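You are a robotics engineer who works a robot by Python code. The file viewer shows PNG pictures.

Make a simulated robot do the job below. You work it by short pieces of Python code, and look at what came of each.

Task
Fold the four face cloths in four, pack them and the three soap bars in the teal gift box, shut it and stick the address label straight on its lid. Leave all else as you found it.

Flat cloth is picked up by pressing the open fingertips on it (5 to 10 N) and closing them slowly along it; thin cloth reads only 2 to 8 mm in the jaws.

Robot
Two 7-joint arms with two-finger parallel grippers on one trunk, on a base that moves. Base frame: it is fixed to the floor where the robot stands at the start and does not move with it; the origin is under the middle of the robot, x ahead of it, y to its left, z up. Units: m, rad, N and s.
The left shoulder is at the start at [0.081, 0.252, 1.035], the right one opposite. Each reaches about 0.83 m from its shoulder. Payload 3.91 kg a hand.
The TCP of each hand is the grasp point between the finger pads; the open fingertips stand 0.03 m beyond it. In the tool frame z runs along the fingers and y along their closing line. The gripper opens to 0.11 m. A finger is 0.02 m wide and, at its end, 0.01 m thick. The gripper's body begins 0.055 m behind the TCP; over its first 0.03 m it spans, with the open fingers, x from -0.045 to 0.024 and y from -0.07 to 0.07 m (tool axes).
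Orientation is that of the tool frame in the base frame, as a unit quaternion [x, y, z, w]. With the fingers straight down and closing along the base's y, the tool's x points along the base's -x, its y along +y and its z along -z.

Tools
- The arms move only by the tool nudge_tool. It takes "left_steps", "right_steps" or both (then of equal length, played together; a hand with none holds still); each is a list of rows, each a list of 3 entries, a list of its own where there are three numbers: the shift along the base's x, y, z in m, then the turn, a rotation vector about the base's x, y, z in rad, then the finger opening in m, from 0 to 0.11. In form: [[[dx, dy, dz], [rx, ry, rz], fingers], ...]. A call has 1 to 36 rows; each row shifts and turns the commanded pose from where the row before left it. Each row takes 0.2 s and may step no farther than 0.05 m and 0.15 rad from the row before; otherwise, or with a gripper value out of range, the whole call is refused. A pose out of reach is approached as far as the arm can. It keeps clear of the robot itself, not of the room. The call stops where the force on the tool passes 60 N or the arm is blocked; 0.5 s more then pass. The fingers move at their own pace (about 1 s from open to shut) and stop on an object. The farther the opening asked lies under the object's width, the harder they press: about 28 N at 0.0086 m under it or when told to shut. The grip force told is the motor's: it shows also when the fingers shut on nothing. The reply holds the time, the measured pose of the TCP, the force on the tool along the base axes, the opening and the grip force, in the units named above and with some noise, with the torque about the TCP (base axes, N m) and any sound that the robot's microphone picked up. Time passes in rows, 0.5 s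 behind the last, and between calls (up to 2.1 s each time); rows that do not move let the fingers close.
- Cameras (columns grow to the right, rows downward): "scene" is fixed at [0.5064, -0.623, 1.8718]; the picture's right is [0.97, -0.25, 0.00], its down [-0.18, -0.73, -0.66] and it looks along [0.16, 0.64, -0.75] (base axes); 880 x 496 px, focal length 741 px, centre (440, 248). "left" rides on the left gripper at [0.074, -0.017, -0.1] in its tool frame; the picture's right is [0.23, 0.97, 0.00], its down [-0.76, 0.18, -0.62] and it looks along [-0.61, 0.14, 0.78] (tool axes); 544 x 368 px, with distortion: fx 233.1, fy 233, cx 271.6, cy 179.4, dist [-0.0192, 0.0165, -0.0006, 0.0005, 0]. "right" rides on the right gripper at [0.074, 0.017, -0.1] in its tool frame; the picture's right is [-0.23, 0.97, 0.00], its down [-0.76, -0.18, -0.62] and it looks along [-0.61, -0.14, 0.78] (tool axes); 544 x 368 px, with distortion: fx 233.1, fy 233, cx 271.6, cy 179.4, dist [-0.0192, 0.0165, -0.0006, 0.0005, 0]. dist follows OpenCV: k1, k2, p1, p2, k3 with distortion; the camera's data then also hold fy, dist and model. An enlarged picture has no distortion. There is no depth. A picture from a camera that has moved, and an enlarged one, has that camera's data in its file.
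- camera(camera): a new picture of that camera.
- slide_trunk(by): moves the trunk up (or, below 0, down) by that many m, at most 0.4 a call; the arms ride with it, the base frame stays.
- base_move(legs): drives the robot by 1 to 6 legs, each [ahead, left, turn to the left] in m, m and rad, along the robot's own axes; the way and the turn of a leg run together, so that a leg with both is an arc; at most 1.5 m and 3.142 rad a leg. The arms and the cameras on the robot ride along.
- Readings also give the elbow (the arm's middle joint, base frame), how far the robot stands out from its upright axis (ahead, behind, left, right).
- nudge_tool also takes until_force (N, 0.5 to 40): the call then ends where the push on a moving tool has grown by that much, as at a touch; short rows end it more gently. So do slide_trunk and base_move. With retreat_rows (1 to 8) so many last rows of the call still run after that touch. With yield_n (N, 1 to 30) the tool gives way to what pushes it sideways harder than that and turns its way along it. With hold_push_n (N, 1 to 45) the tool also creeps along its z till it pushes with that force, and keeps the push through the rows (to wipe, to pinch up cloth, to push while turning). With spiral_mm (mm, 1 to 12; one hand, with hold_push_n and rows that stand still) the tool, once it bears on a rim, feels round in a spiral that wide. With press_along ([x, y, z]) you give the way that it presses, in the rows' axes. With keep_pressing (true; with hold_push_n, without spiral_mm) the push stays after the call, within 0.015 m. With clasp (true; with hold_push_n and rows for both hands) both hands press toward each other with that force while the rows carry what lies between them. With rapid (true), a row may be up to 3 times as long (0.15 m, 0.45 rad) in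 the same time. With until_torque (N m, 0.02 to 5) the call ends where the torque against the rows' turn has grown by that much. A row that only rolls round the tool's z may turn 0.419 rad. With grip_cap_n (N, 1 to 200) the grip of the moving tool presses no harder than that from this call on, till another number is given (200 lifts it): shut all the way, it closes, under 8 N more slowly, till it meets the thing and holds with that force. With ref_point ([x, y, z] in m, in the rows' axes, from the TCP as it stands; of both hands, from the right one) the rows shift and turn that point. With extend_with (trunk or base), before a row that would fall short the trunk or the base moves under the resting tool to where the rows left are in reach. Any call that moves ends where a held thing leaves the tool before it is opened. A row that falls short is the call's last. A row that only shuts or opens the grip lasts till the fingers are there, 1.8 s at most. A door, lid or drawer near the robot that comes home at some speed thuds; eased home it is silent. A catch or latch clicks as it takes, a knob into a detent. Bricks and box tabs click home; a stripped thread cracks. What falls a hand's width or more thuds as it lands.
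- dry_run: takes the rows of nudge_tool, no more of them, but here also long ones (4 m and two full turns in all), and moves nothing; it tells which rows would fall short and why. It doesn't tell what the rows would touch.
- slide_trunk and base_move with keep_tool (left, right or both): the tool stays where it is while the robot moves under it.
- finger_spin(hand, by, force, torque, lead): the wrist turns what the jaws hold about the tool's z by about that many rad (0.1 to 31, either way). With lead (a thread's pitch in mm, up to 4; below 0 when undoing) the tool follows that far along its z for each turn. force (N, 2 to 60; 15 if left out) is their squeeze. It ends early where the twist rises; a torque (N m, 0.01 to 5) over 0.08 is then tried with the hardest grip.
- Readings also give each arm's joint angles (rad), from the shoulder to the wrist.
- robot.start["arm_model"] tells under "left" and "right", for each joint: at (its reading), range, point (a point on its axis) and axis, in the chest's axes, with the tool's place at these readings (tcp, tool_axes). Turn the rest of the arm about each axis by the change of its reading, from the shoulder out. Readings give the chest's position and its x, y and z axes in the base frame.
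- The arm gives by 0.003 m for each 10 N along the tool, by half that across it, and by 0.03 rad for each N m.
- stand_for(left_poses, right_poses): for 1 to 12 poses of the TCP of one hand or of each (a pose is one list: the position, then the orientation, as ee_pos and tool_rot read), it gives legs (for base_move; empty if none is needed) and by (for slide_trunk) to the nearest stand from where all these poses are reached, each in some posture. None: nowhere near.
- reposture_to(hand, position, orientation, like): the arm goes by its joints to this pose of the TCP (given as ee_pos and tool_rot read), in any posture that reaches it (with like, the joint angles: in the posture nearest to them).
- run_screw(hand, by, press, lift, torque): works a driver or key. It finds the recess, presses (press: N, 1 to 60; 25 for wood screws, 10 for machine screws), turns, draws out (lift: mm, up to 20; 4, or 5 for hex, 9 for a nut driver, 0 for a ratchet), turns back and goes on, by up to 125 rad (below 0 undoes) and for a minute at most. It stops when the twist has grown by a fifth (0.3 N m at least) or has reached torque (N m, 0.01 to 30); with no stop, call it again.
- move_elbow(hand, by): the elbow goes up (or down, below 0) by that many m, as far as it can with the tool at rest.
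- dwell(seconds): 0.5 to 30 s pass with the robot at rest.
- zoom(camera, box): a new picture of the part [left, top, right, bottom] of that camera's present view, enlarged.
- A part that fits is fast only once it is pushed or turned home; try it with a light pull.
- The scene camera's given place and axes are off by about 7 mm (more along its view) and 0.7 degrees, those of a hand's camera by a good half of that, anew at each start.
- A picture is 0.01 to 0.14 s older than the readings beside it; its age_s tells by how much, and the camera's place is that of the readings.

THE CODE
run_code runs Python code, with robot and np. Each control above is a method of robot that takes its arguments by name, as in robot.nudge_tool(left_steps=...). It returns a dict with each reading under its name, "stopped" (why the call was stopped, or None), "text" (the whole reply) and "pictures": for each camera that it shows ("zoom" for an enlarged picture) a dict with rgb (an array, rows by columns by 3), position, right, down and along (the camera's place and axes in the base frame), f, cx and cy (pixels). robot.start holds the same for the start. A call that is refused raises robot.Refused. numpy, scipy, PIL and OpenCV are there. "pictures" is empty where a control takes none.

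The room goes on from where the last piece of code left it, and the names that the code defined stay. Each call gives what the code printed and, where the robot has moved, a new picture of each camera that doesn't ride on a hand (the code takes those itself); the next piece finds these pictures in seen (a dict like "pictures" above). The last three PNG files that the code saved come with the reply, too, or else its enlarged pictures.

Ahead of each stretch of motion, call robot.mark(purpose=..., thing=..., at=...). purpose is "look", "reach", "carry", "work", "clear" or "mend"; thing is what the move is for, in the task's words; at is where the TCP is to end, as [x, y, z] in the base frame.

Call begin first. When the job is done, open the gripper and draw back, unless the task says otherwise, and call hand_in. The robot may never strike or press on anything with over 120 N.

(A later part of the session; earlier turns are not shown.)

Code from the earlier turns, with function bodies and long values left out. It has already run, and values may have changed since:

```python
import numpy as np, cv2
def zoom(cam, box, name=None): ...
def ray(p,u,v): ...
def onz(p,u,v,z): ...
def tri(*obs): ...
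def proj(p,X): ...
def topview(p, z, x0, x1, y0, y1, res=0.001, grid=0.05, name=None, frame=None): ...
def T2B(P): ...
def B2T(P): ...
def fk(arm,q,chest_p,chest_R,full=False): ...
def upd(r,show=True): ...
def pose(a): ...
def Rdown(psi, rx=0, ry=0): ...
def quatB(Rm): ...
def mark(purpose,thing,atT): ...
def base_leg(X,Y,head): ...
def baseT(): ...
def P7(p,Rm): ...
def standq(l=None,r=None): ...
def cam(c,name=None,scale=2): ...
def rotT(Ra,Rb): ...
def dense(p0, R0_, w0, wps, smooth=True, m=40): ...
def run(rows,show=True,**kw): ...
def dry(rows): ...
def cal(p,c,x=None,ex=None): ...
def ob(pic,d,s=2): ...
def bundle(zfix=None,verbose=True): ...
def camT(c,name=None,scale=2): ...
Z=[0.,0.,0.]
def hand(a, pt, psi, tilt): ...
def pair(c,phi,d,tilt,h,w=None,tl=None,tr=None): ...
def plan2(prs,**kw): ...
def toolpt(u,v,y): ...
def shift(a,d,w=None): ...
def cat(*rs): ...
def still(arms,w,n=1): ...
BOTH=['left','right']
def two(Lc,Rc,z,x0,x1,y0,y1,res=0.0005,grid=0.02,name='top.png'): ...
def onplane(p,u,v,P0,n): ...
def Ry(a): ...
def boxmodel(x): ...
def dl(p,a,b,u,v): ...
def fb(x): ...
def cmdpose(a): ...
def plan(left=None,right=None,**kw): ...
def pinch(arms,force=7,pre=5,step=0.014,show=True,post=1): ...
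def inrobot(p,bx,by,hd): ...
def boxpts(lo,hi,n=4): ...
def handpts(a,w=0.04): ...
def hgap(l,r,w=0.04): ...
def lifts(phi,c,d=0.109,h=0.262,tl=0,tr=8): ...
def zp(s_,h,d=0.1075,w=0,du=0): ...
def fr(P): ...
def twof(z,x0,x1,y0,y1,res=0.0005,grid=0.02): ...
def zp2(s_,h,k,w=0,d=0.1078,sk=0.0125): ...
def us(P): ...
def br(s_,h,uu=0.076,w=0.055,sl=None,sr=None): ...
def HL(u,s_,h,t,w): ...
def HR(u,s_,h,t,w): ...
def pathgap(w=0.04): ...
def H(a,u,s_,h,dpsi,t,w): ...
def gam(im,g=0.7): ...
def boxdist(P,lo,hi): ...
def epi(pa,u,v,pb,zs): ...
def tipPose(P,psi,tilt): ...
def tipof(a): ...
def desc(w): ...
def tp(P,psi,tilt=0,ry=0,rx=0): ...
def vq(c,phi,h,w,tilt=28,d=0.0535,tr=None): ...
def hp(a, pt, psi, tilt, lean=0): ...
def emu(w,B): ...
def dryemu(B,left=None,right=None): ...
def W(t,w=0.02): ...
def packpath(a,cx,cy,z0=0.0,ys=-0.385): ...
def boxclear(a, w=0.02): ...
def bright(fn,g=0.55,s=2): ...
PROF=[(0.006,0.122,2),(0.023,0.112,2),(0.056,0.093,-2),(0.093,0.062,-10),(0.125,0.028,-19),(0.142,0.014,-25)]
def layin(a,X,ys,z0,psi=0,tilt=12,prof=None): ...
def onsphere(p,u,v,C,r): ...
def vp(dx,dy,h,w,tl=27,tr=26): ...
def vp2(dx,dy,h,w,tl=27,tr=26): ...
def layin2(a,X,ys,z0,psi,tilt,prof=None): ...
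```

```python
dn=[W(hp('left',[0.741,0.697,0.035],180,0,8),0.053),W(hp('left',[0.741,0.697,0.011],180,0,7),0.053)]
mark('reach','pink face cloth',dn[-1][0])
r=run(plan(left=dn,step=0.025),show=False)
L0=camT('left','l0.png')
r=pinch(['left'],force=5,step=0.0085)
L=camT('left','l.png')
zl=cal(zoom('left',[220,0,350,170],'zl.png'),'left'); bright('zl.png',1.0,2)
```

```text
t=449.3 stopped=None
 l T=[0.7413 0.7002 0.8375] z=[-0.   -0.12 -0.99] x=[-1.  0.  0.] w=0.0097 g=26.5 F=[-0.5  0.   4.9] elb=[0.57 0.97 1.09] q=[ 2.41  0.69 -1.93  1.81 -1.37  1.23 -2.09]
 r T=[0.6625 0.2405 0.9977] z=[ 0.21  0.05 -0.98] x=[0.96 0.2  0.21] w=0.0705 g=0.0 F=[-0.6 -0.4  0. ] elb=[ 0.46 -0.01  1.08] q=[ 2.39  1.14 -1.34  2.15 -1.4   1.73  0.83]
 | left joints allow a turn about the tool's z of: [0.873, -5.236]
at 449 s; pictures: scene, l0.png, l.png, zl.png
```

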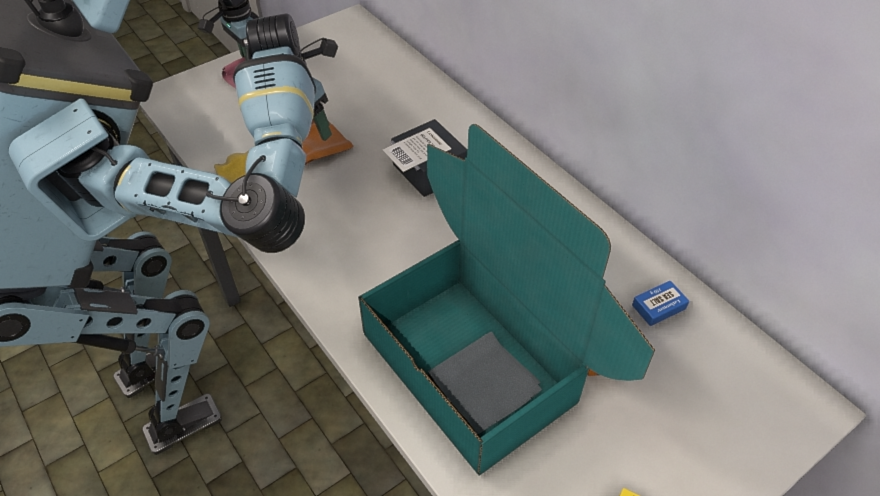

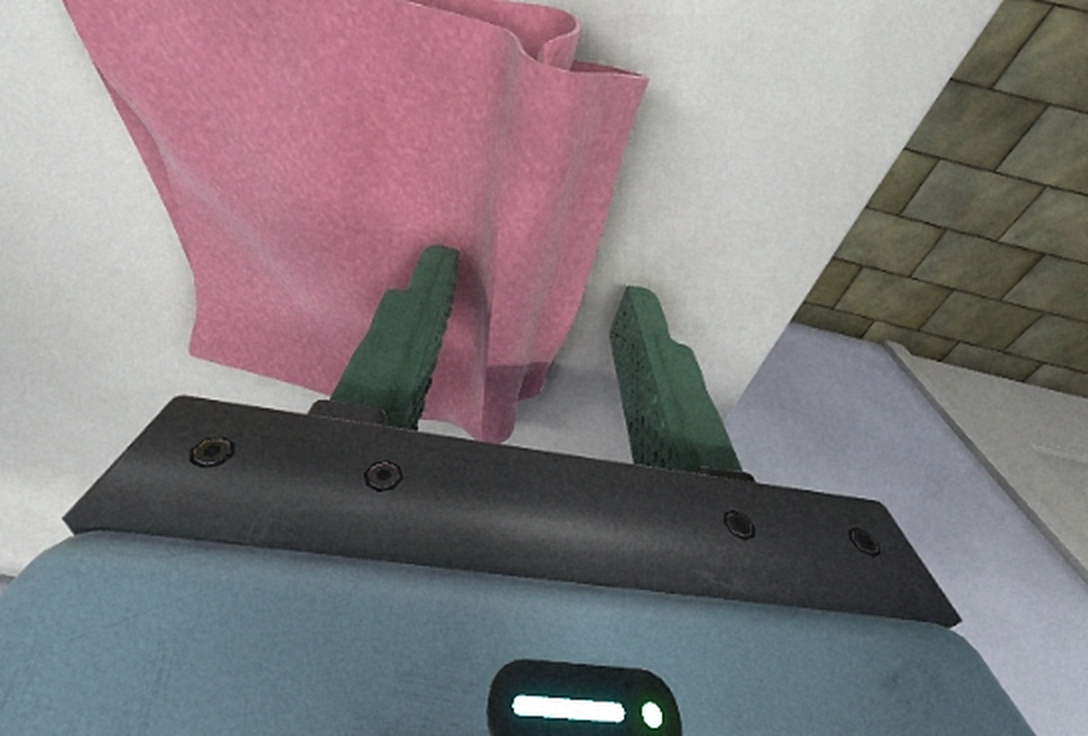

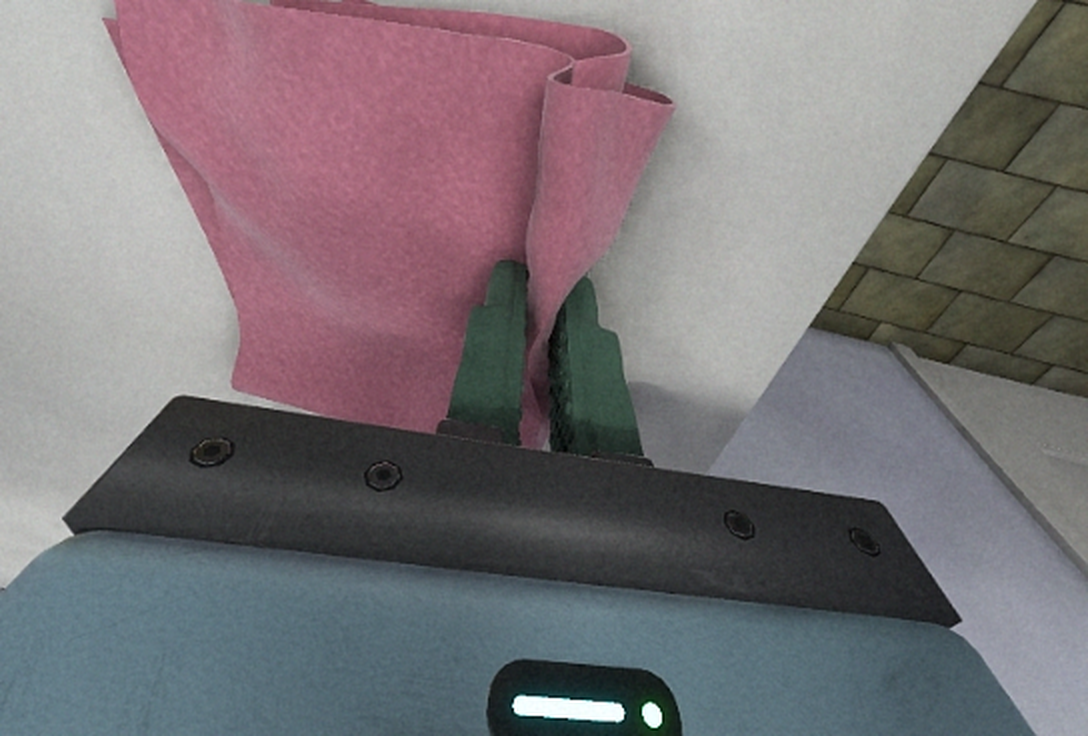

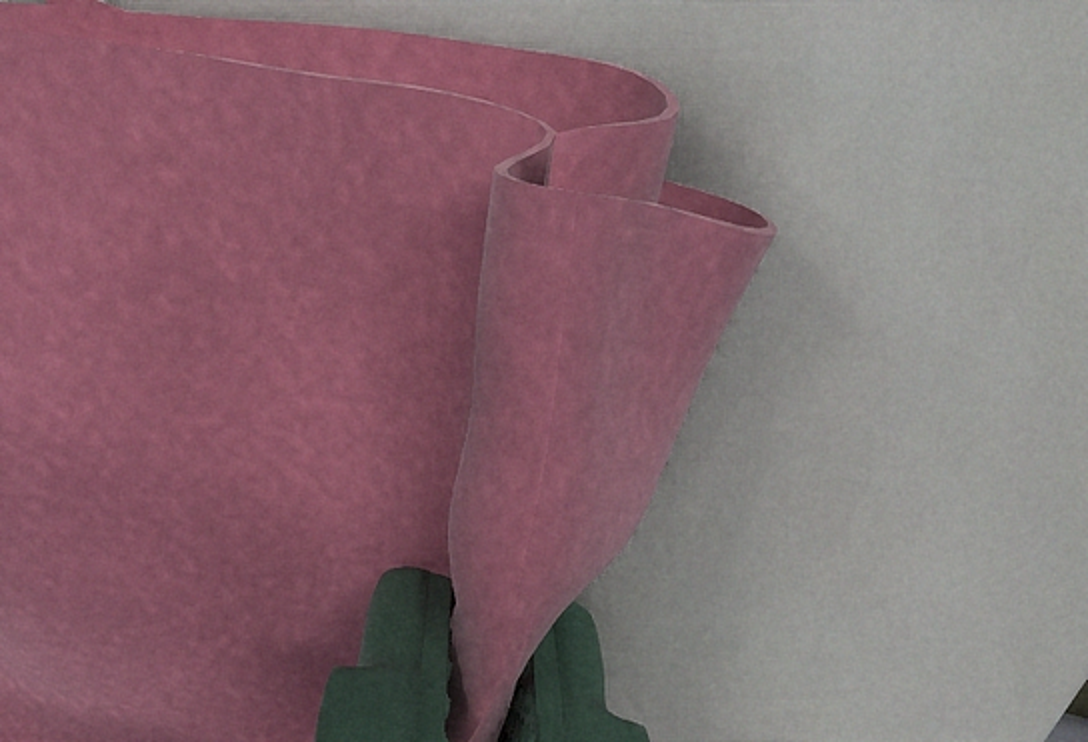

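```python
zl=cal(zoom('left',[40,0,220,70],'zl.png'),'left'); bright('zl.png',1.0,2)
topview(L,0.806,0.63,0.85,0.54,0.76,res=0.0004,grid=0.02,name='top.png');
```

```text
at 449 s; pictures: zl.png, top.png
```

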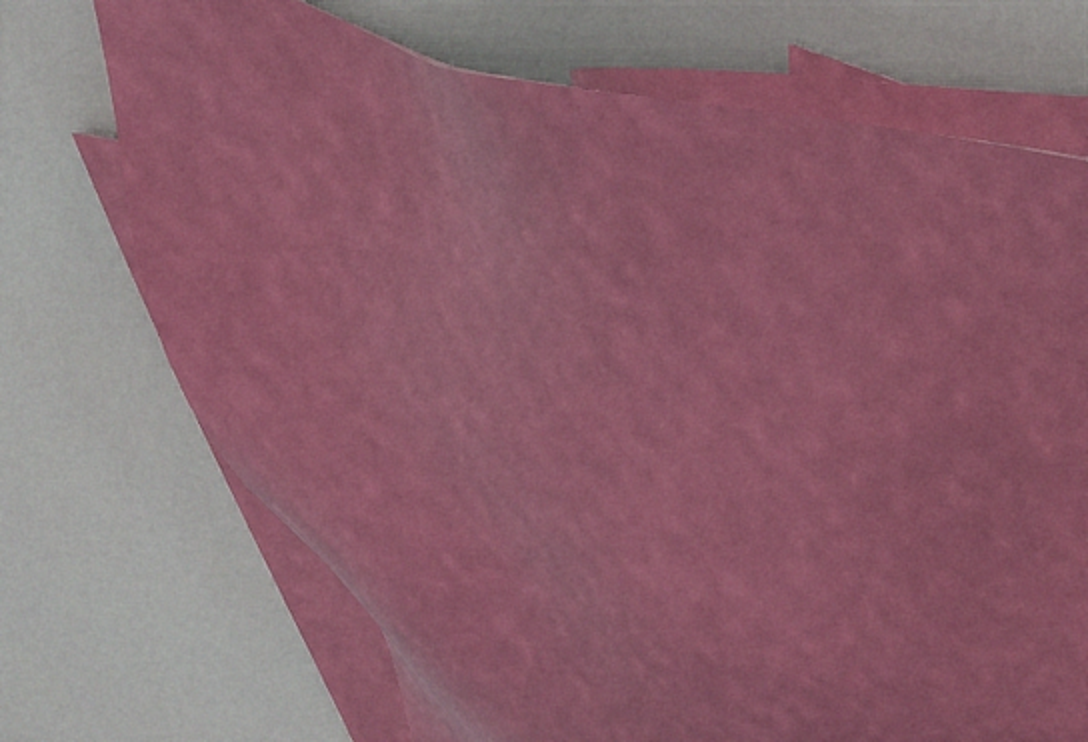

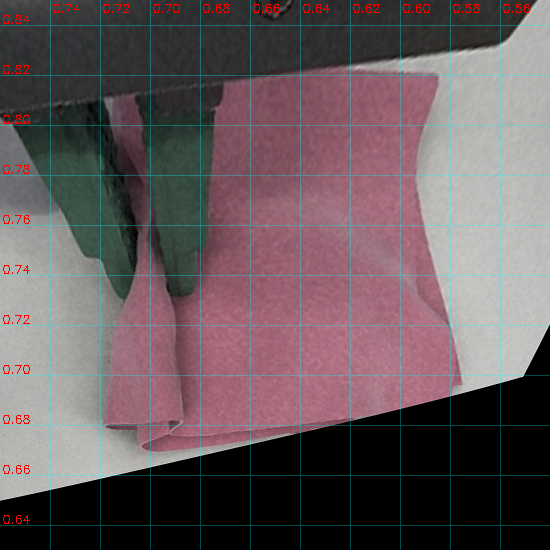

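```python
for nm,uv,z in [('2nd layer',(74,133),0.808),('low1',(571,70),0.802),('low2',(790,45),0.804)]:
    print(nm,np.round(onz(zl,uv[0]/2,uv[1]/2,z),4))
for nm,uv,z in [('flap tip',(675,102),0.812),('S',(551,78),0.825),('b loop',(628,45),0.812),('far corner',(233,386),0.808)]:
    print(nm,np.round(onz(L,uv[0]/2,uv[1]/2,z),4))
print(tri((L0,648/2,77/2),(L,675/2,102/2)))
```

```text
2nd layer [0.696  0.5774 0.808 ]
low1 [0.6827 0.6164 0.802 ]
low2 [0.6768 0.6355 0.804 ]
flap tip [0.6788 0.7178 0.812 ]
S [0.6795 0.6894 0.825 ]
b loop [0.6708 0.7036 0.812 ]
far corner [0.8166 0.5873 0.808 ]
(array([0.6677, 0.6993, 0.9277]), [0.0001, 0.0001])
at 449 s; pictures: none, as the robot has not moved
```

```python
pre=pair((0.75,0.597),0,0.052,26,0.055,0.03)
Lw=[W(hp('left',[0.741,0.699,0.012],180,0,7),0.04),W(hp('left',[0.75,0.695,0.06],180,5,5),0.04),W(hp('left',[0.785,0.64,0.07],180,19,2),0.034),pre[0]]
Rw=[W(hp('right',[0.662,0.27,0.16],11,13),0.06),W(hp('right',[0.67,0.38,0.13],6,18),0.045),W(hp('right',[0.685,0.52,0.085],2,24),0.034),pre[1]]
rows=cat({'left_steps':[[Z,Z,0.03]],'right_steps':[[Z,Z,0.07]]},plan(left=Lw,right=Rw,step=0.04,rstep=0.13)); print(pathgap(0.04).min()); d=dry(rows)
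if 'every row' in d['text']:
    mark('mend','pink face cloth',pre[0][0])
    r=run(rows)
    L=camT('left','l.png');R=camT('right','r.png')
    two(L,R,0.806,0.63,0.86,0.52,0.76,res=0.0005,grid=0.02)
```

```text
0.019
DRY 12 rows: every row is in reach
t=453.0 stopped=None
 l T=[0.8044 0.5971 0.8922] z=[-0.43  0.   -0.9 ] x=[-0.9  -0.01  0.43] w=0.0308 g=0.1 F=[-0.1  0.9 -0.2] elb=[0.64 0.77 1.08] q=[ 2.3   0.06 -1.83  0.79 -1.    1.84 -2.4 ]
 r T=[0.6945 0.5975 0.8869] z=[ 0.44 -0.   -0.9 ] x=[ 0.9  -0.    0.44] w=0.0311 g=0.0 F=[-0.7 -0.6  0.2] elb=[0.63 0.29 1.07] q=[ 2.26  0.05 -1.6   1.8  -1.93  1.61  1.74]
 | left joints allow a turn about the tool's z of: [0.524, -5.585] | right joints allow a turn about the tool's z of: [1.396, -4.712]
at 453 s; pictures: scene, l.png, r.png, top.png
```

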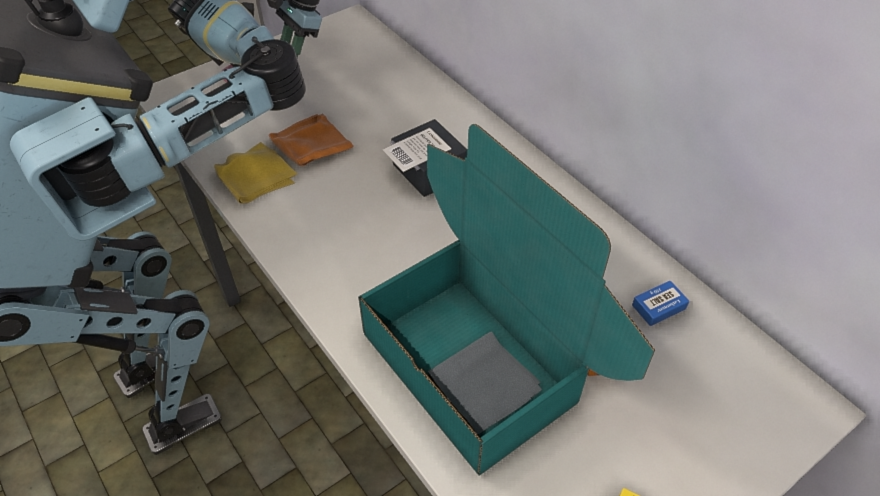

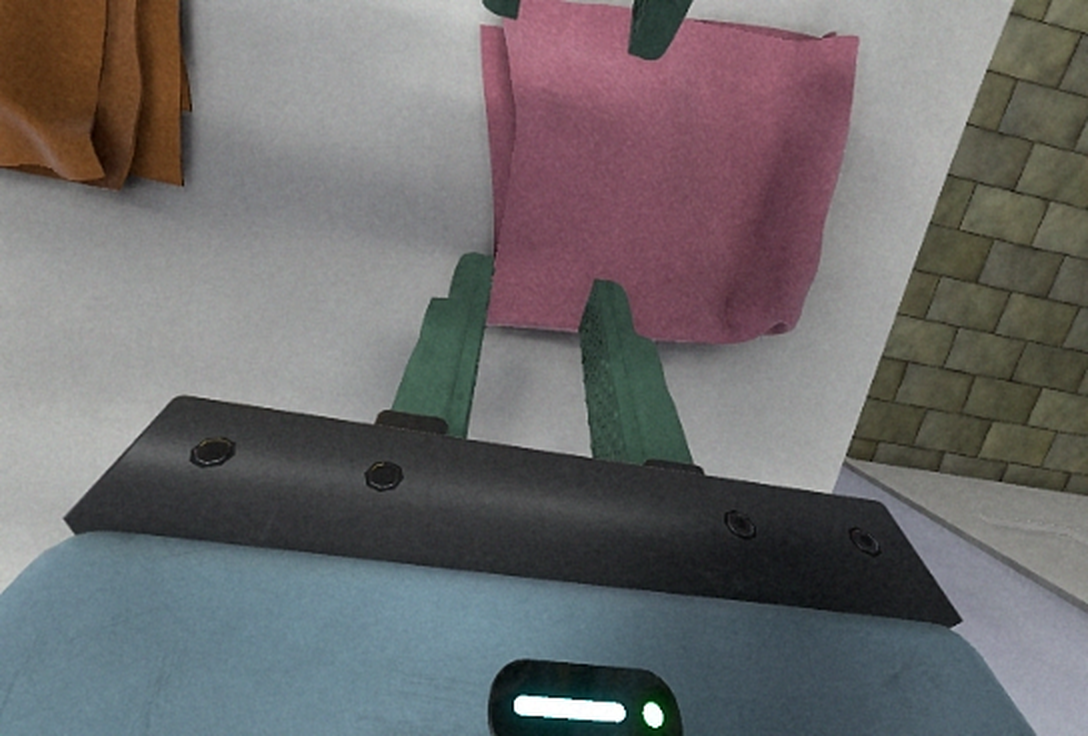

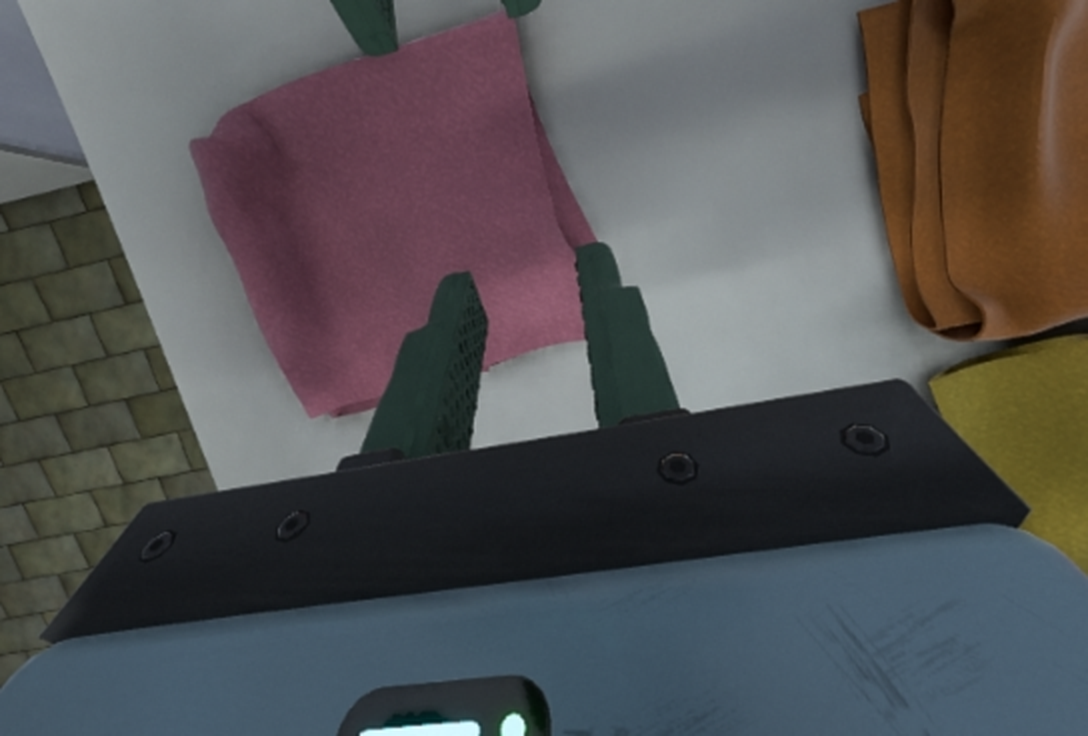

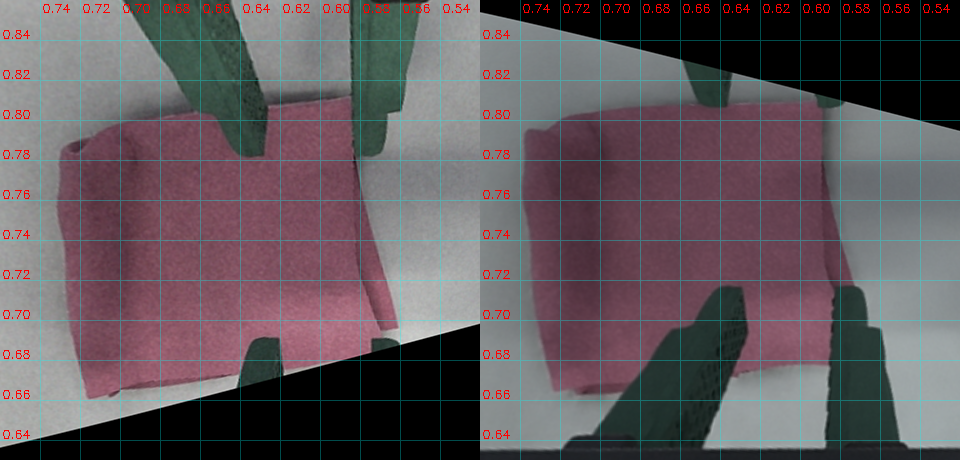

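```python
def ep(h,wl,wr):
    return W(hp('left',[0.798,0.596,h],180,29,-4),wl),W(hp('right',[0.704,0.593,h],0,29,4),wr)
dn=[ep(0.025,0.026,0.027),ep(0.006,0.025,0.026)]
rows=plan2(dn,step=0.025); print(pathgap(0.03).min()); d=dry(rows)
if 'every row' in d['text']:
    mark('mend','pink face cloth',dn[-1][0][0])
    r=run(rows,show=False)
    r=pinch(BOTH,force=6,step=0.007)
    L=camT('left','l.png');R=camT('right','r.png')
```

```text
0.017
DRY 3 rows: every row is in reach
t=461.5 stopped=None
 l T=[0.8047 0.5936 0.8385] z=[-0.48  0.06 -0.87] x=[-0.88 -0.03  0.48] w=0.0035 g=3.4 F=[0.6 1.5 6.2] elb=[0.63 0.74 1.04] q=[ 2.19 -0.04 -1.87  0.62 -1.05  1.87 -2.46]
 r T=[0.6974 0.5905 0.8326] z=[ 0.49  0.06 -0.87] x=[ 0.87 -0.03  0.49] w=0.0011 g=1.1 F=[-0.4 -0.6  6.4] elb=[0.64 0.27 1.03] q=[ 2.15  0.11 -1.69  1.87 -2.12  1.5   1.83]
 | left joints allow a turn about the tool's z of: [0.524, -5.585] | right joints allow a turn about the tool's z of: [1.745, -5.061]
at 462 s; pictures: scene, l.png, r.png
```

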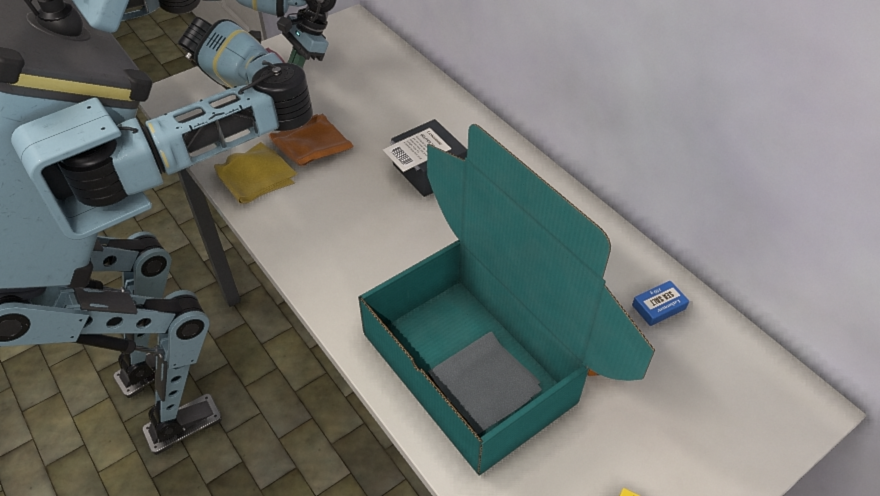

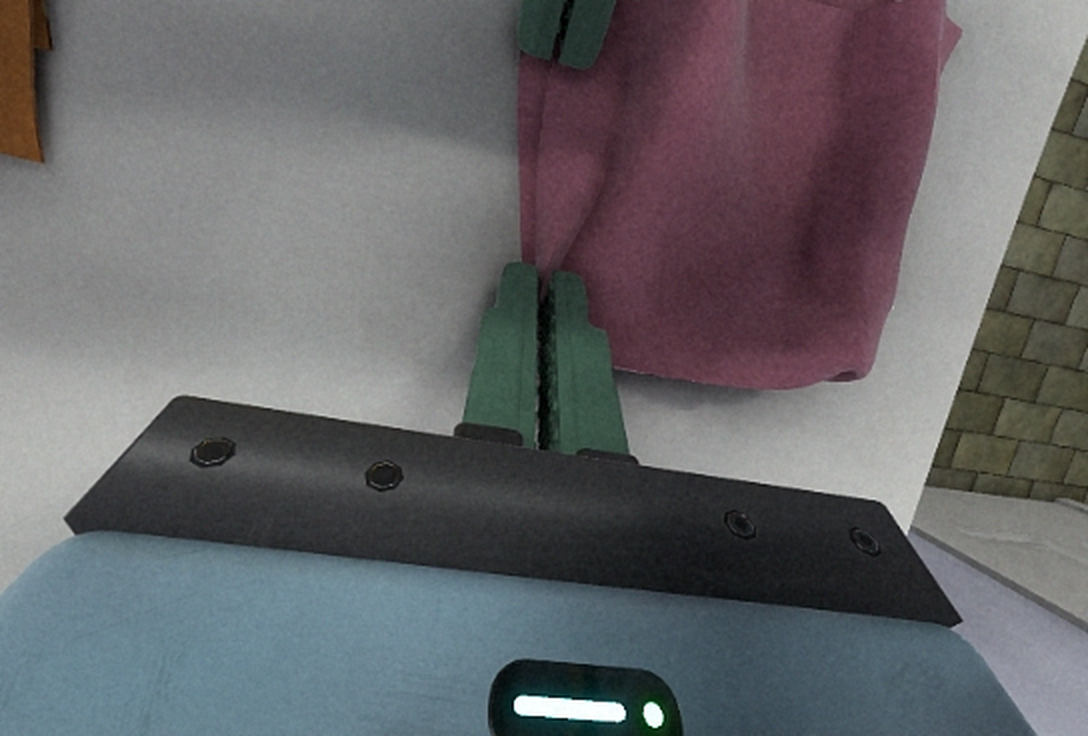

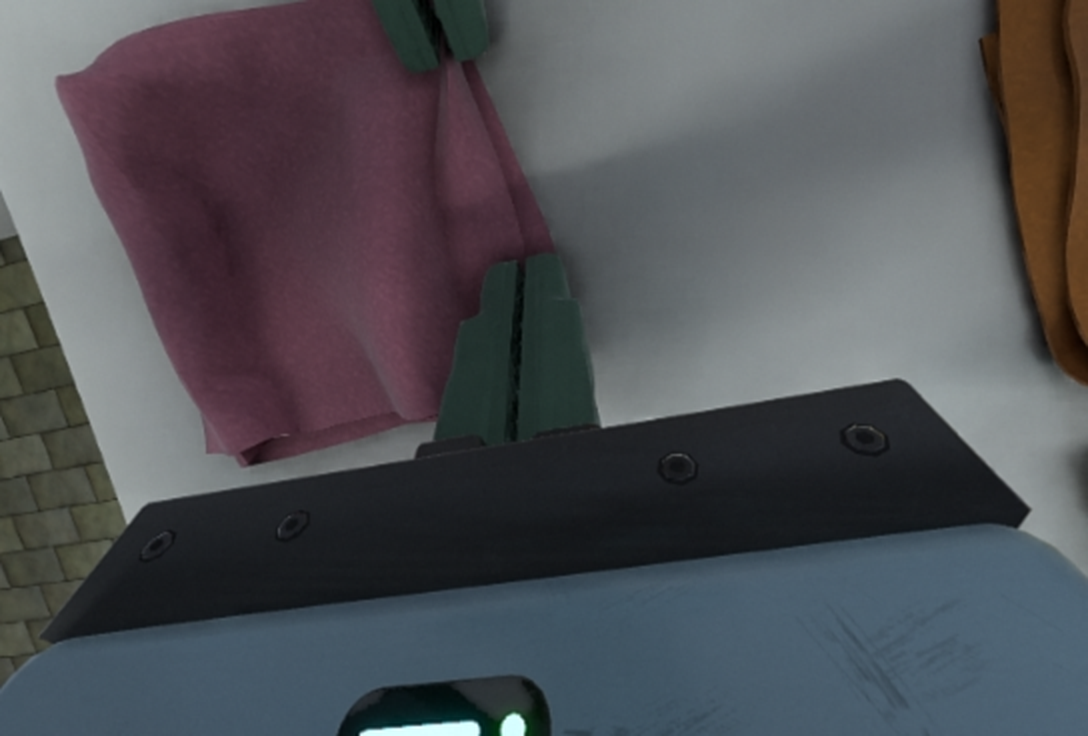

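```python
w=[W(hp('right',[0.705,0.599,0.012],0,29,1),0.018),W(hp('right',[0.707,0.610,0.011],0,29,-1),0.031),W(hp('right',[0.707,0.611,0.006],0,29,-1),0.031)]
rows=plan(right=w,step=0.008); print(pathgap(0.03).min())
mark('mend','pink face cloth',w[-1][0])
r=run(rows,show=False)
R0=camT('right','r0.png')
r=pinch(['right'],force=7,step=0.007)
L=camT('left','l.png');R=camT('right','r.png')
```

```text
0.028
t=470.8 stopped=None
 l T=[0.8046 0.5935 0.8385] z=[-0.48  0.06 -0.87] x=[-0.88 -0.03  0.48] w=0.0035 g=3.5 F=[1.  1.6 5.4] elb=[0.63 0.74 1.04] q=[ 2.19 -0.04 -1.87  0.62 -1.05  1.87 -2.46]
 r T=[0.7005 0.6115 0.8335] z=[ 0.48 -0.01 -0.88] x=[0.88 0.01 0.48] w=0.0011 g=0.9 F=[-1.4 -0.7  8.1] elb=[0.63 0.31 1.04] q=[ 2.17  0.   -1.69  1.76 -2.08  1.56  1.78]
 | right joints allow a turn about the tool's z of: [1.571, -4.887]
at 471 s; pictures: scene, r0.png, l.png, r.png
```

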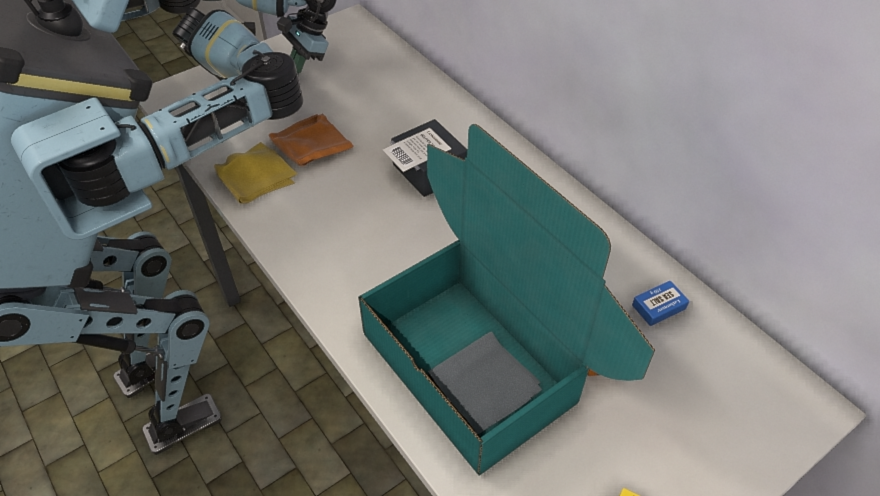

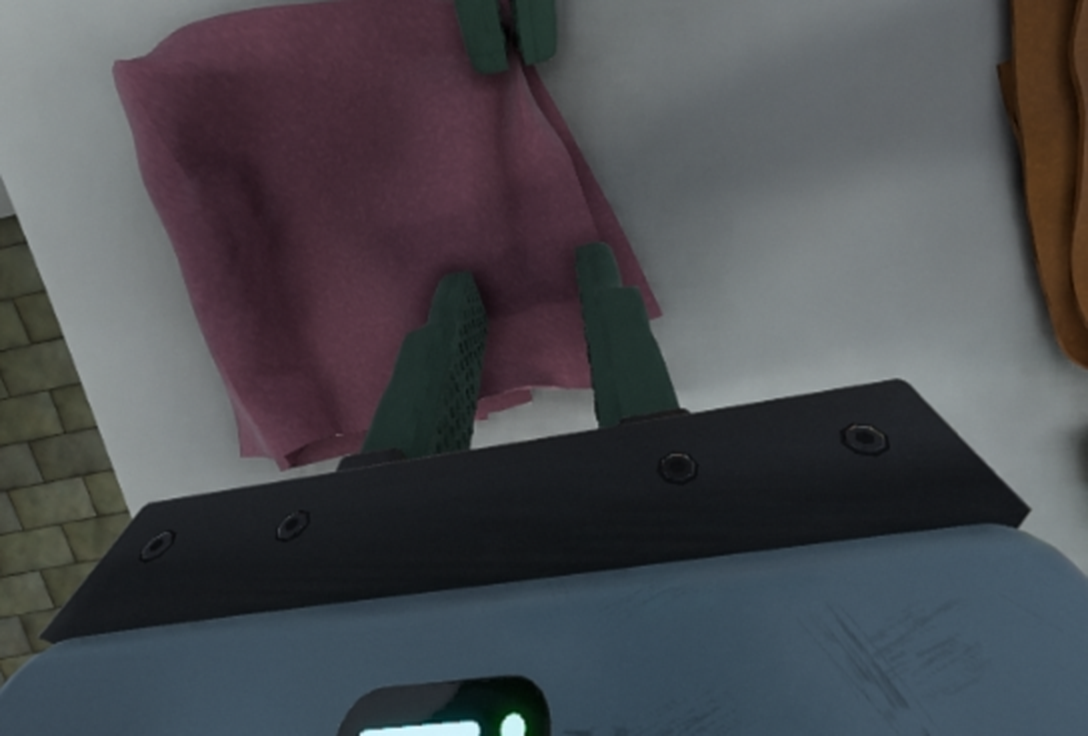

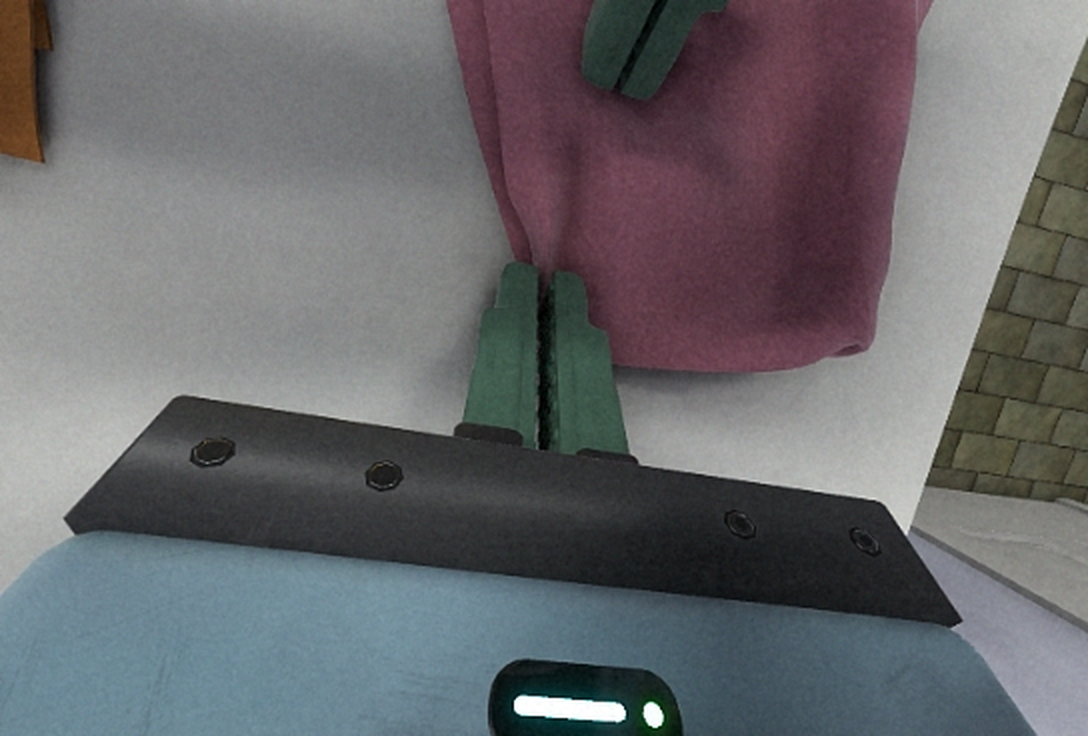

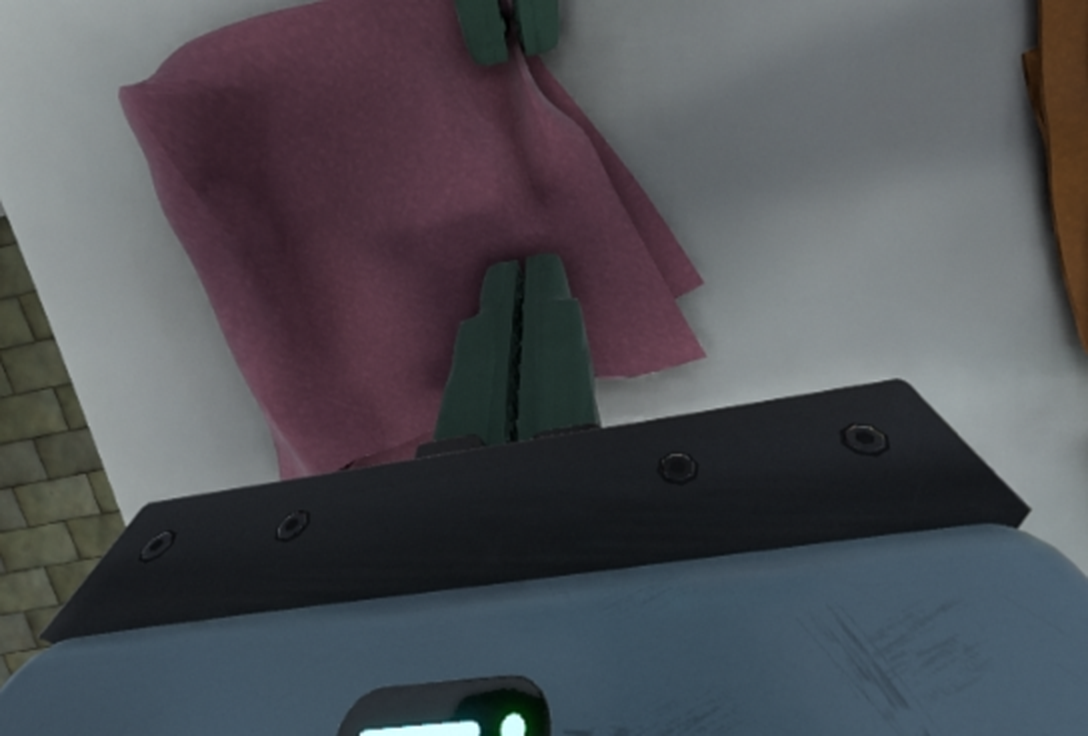

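```python
Lw=[W(hp('left',[0.798,0.598,0.012],180,29,-4),0),W(hp('left',[0.798,0.612,0.055],180,29,-1),0),W(hp('left',[0.798,0.645,0.115],180,29,0),0)]
Rw=[W(hp('right',[0.70,0.611,0.02],0,30),0.02),W(hp('right',[0.675,0.62,0.075],0,32),0.036),W(hp('right',[0.672,0.63,0.125],0,30),0.04)]
rows=plan(left=Lw,right=Rw,step=0.02); print(pathgap(0.03).min()); d=dry(rows)
if 'every row' in d['text']:
    mark('mend','pink face cloth',Lw[-1][0])
    r=run(rows)
    L=camT('left','l.png');R=camT('right','r.png')
```

```text
0.031
DRY 9 rows: every row is in reach
t=473.0 stopped=None
 l T=[0.8049 0.6458 0.9525] z=[-0.49  0.   -0.87] x=[-0.87  0.01  0.49] w=0.0022 g=27.8 F=[ 0.4  0.9 -0.1] elb=[0.63 0.8  1.1 ] q=[ 2.37  0.14 -1.77  0.77 -0.98  2.01 -2.45]
 r T=[0.6654 0.6285 0.9571] z=[ 0.5  -0.01 -0.87] x=[ 0.87 -0.    0.5 ] w=0.0394 g=0.1 F=[-0.2 -0.8  0.3] elb=[0.62 0.33 1.11] q=[ 2.38 -0.05 -1.5   1.78 -1.85  1.72  1.8 ]
 | left joints allow a turn about the tool's z of: [0.524, -5.585] | right joints allow a turn about the tool's z of: [1.222, -4.712]
at 474 s; pictures: scene, l.png, r.png
```

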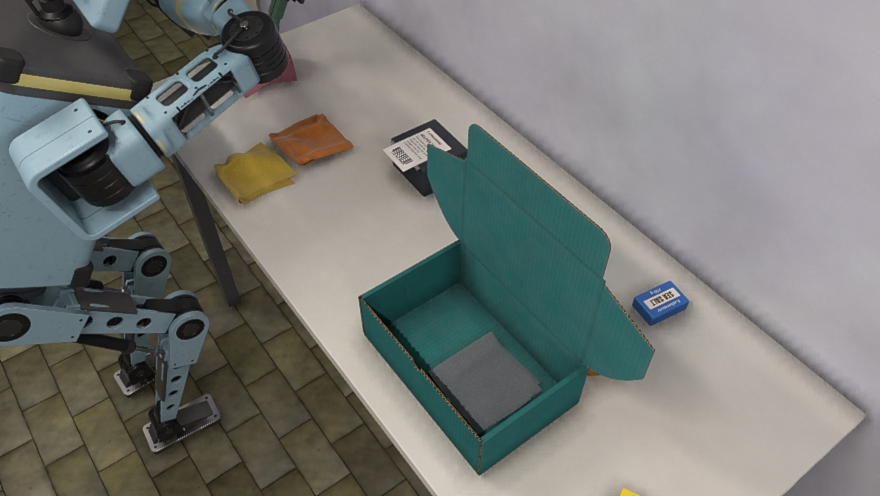

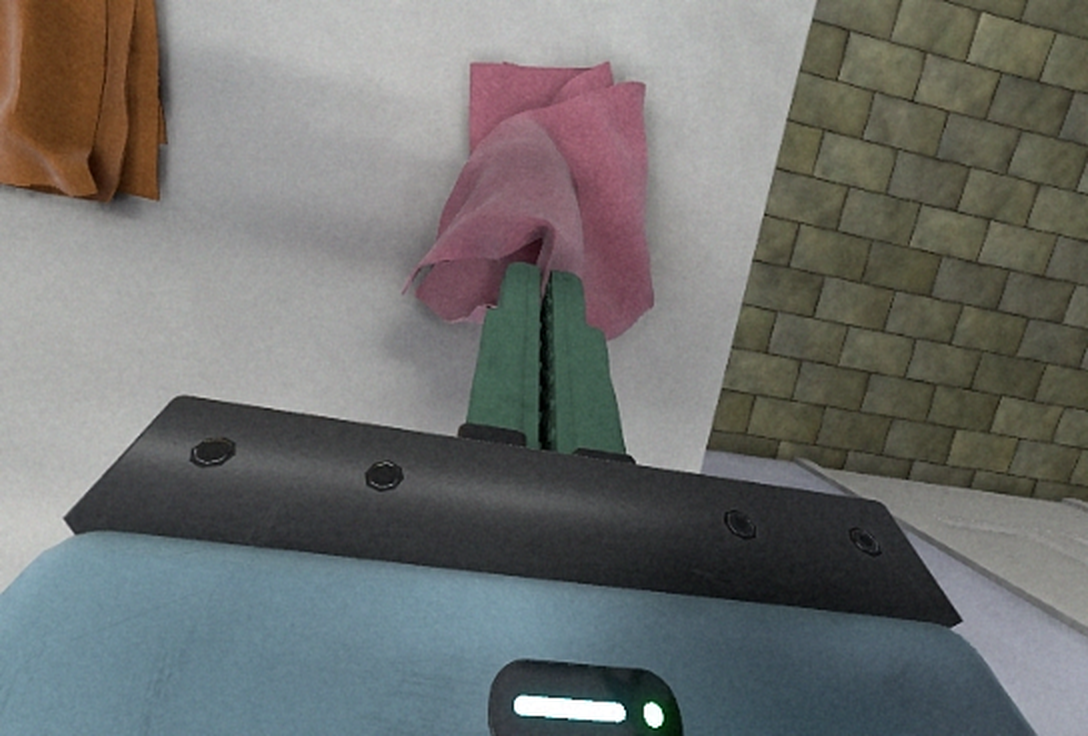

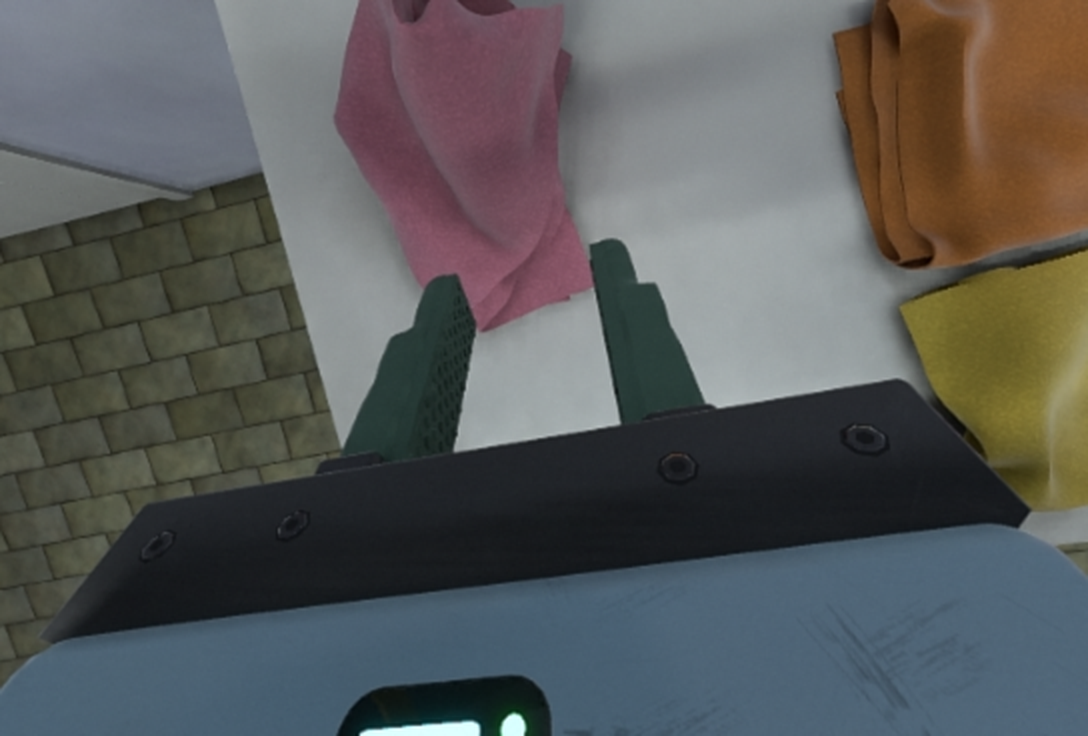

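```python
zl=cal(zoom('left',[185,20,345,180],'zl.png'),'left'); bright('zl.png',0.8,2)
zr=cal(zoom('right',[150,0,310,170],'zr.png'),'right'); bright('zr.png',0.7,2)
zs=cal(zoom('scene',[225,20,325,110],'zs.png'),'scene'); bright('zs.png',0.6,1)
```

```text
at 474 s; pictures: zl.png, zr.png, zs.png
```

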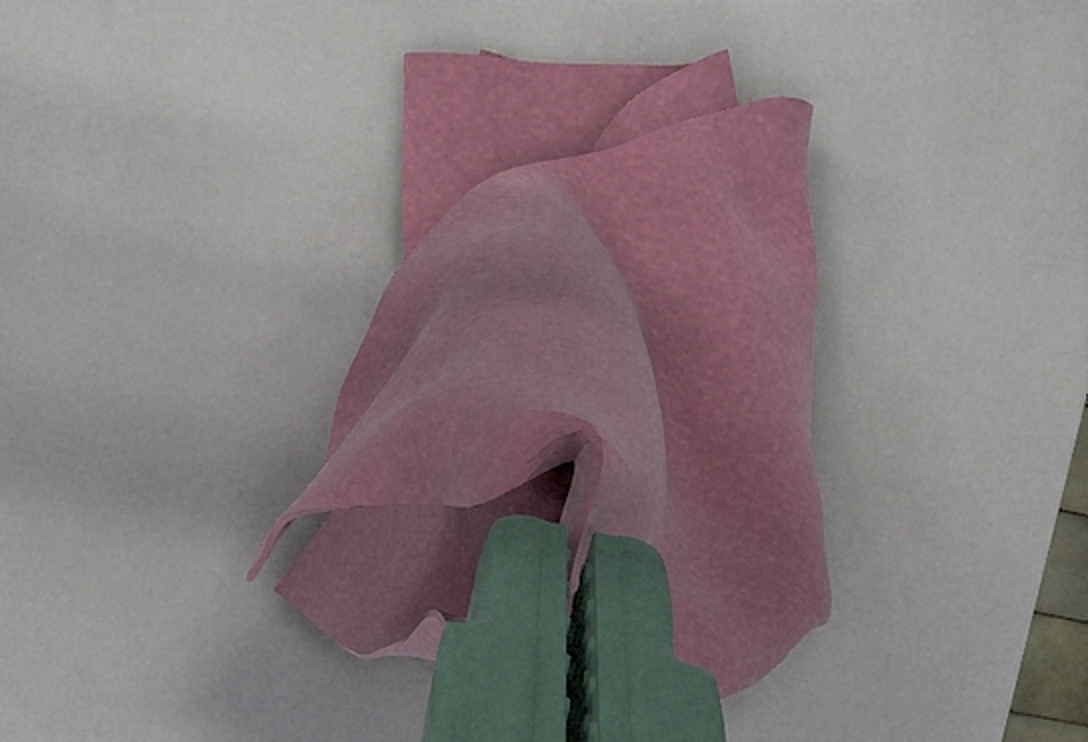

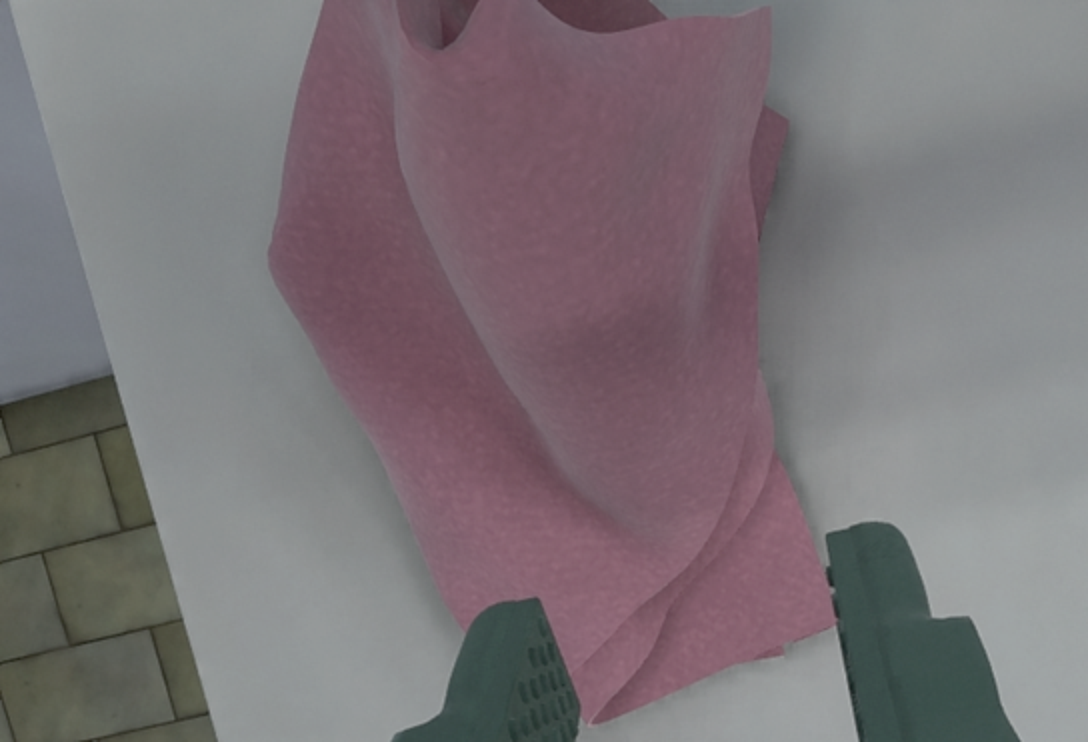

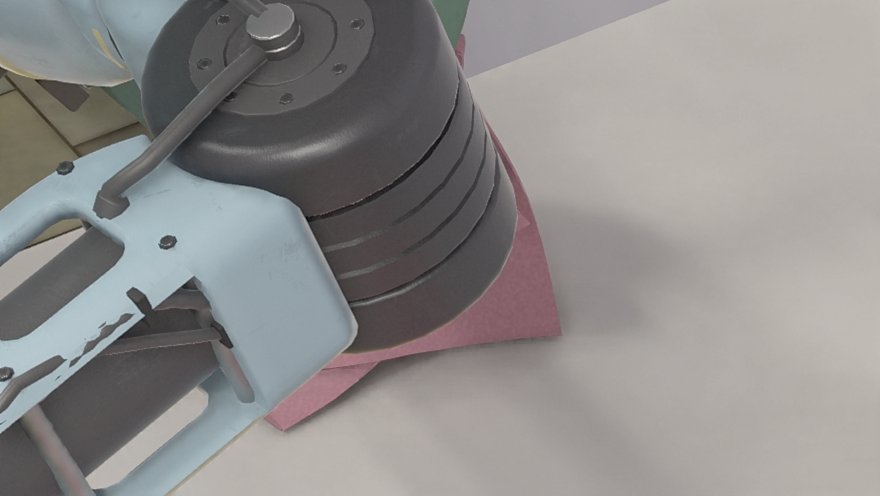

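```python
Q=tipof('left'); print(Q)
for nm,a,b in [('C1',(250,578),(770,8)),('C2',(275,590),(788,120)),('C2b',(275,590),(770,8)),('notch',(585,432),(440,48)),('edge dip',(465,505),(600,32))]:
    X,e=tri((zl,a[0]/2,a[1]/2),(zr,b[0]/2,b[1]/2)); print(nm,np.round(X,4),e,round(np.linalg.norm(X-Q),3),'scene',np.round(proj(zs,X)[0]))
```

```text
[0.7902 0.6459 0.9263]
C1 [0.7983 0.5965 0.8551] [0.0028, 0.0028] 0.087 scene [528. 231.]
C2 [0.8027 0.5939 0.799 ] [0.0036, 0.0036] 0.138 scene [560. 341.]
C2b [0.8007 0.5985 0.8493] [0.0005, 0.0005] 0.091 scene [533. 239.]
notch [0.7672 0.6477 0.9241] [0.0013, 0.0013] 0.023 scene [374.  55.]
edge dip [0.7792 0.6308 0.8951] [0.0016, 0.0016] 0.036 scene [432. 126.]
at 474 s; pictures: none, as the robot has not moved
```

```python
Lw=[W(tp([0.775,0.665,1.0],195,24),0),W(tp([0.745,0.68,1.08],232,18),0),W(tp([0.72,0.68,1.135],268,12),0)]
Rw=[W(tp([0.66,0.55,0.97],20,36),0.036),W(tp([0.675,0.50,1.01],50,54),0.032),W(tp([0.695,0.50,1.04],78,74),0.028)]
rows=plan(left=Lw,right=Rw,step=0.03,rstep=0.13); print(pathgap(0.03).min()); d=dry(rows)
if 'every row' in d['text']:
    mark('mend','pink face cloth',Rw[-1][0])
    r=run(rows)
    L=camT('left','l.png');R=camT('right','r.png')
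```

```text
0.066
DRY 15 rows: every row is in reach
t=477.7 stopped=None
 l T=[0.7202 0.6859 1.1638] z=[-0.01 -0.21 -0.98] x=[-0.03 -0.98  0.21] w=0.0022 g=28.0 F=[ 0.3 -0.3  0. ] elb=[0.54 0.94 1.22] q=[ 2.84  0.57 -1.65  1.42 -0.89  1.77 -0.63]
 r T=[0.6893 0.4728 1.0483] z=[ 0.2   0.94 -0.28] x=[0.06 0.27 0.96] w=0.0273 g=0.0 F=[-0.5 -1.2  0.5] elb=[0.52 0.03 1.01] q=[ 1.96  0.92 -1.13  2.16 -1.26  0.6  -0.25]
 | left joints allow a turn about the tool's z of: [2.443, -3.665] | right joints allow a turn about the tool's z of: [4.887, -2.793]
at 478 s; pictures: scene, l.png, r.png
```

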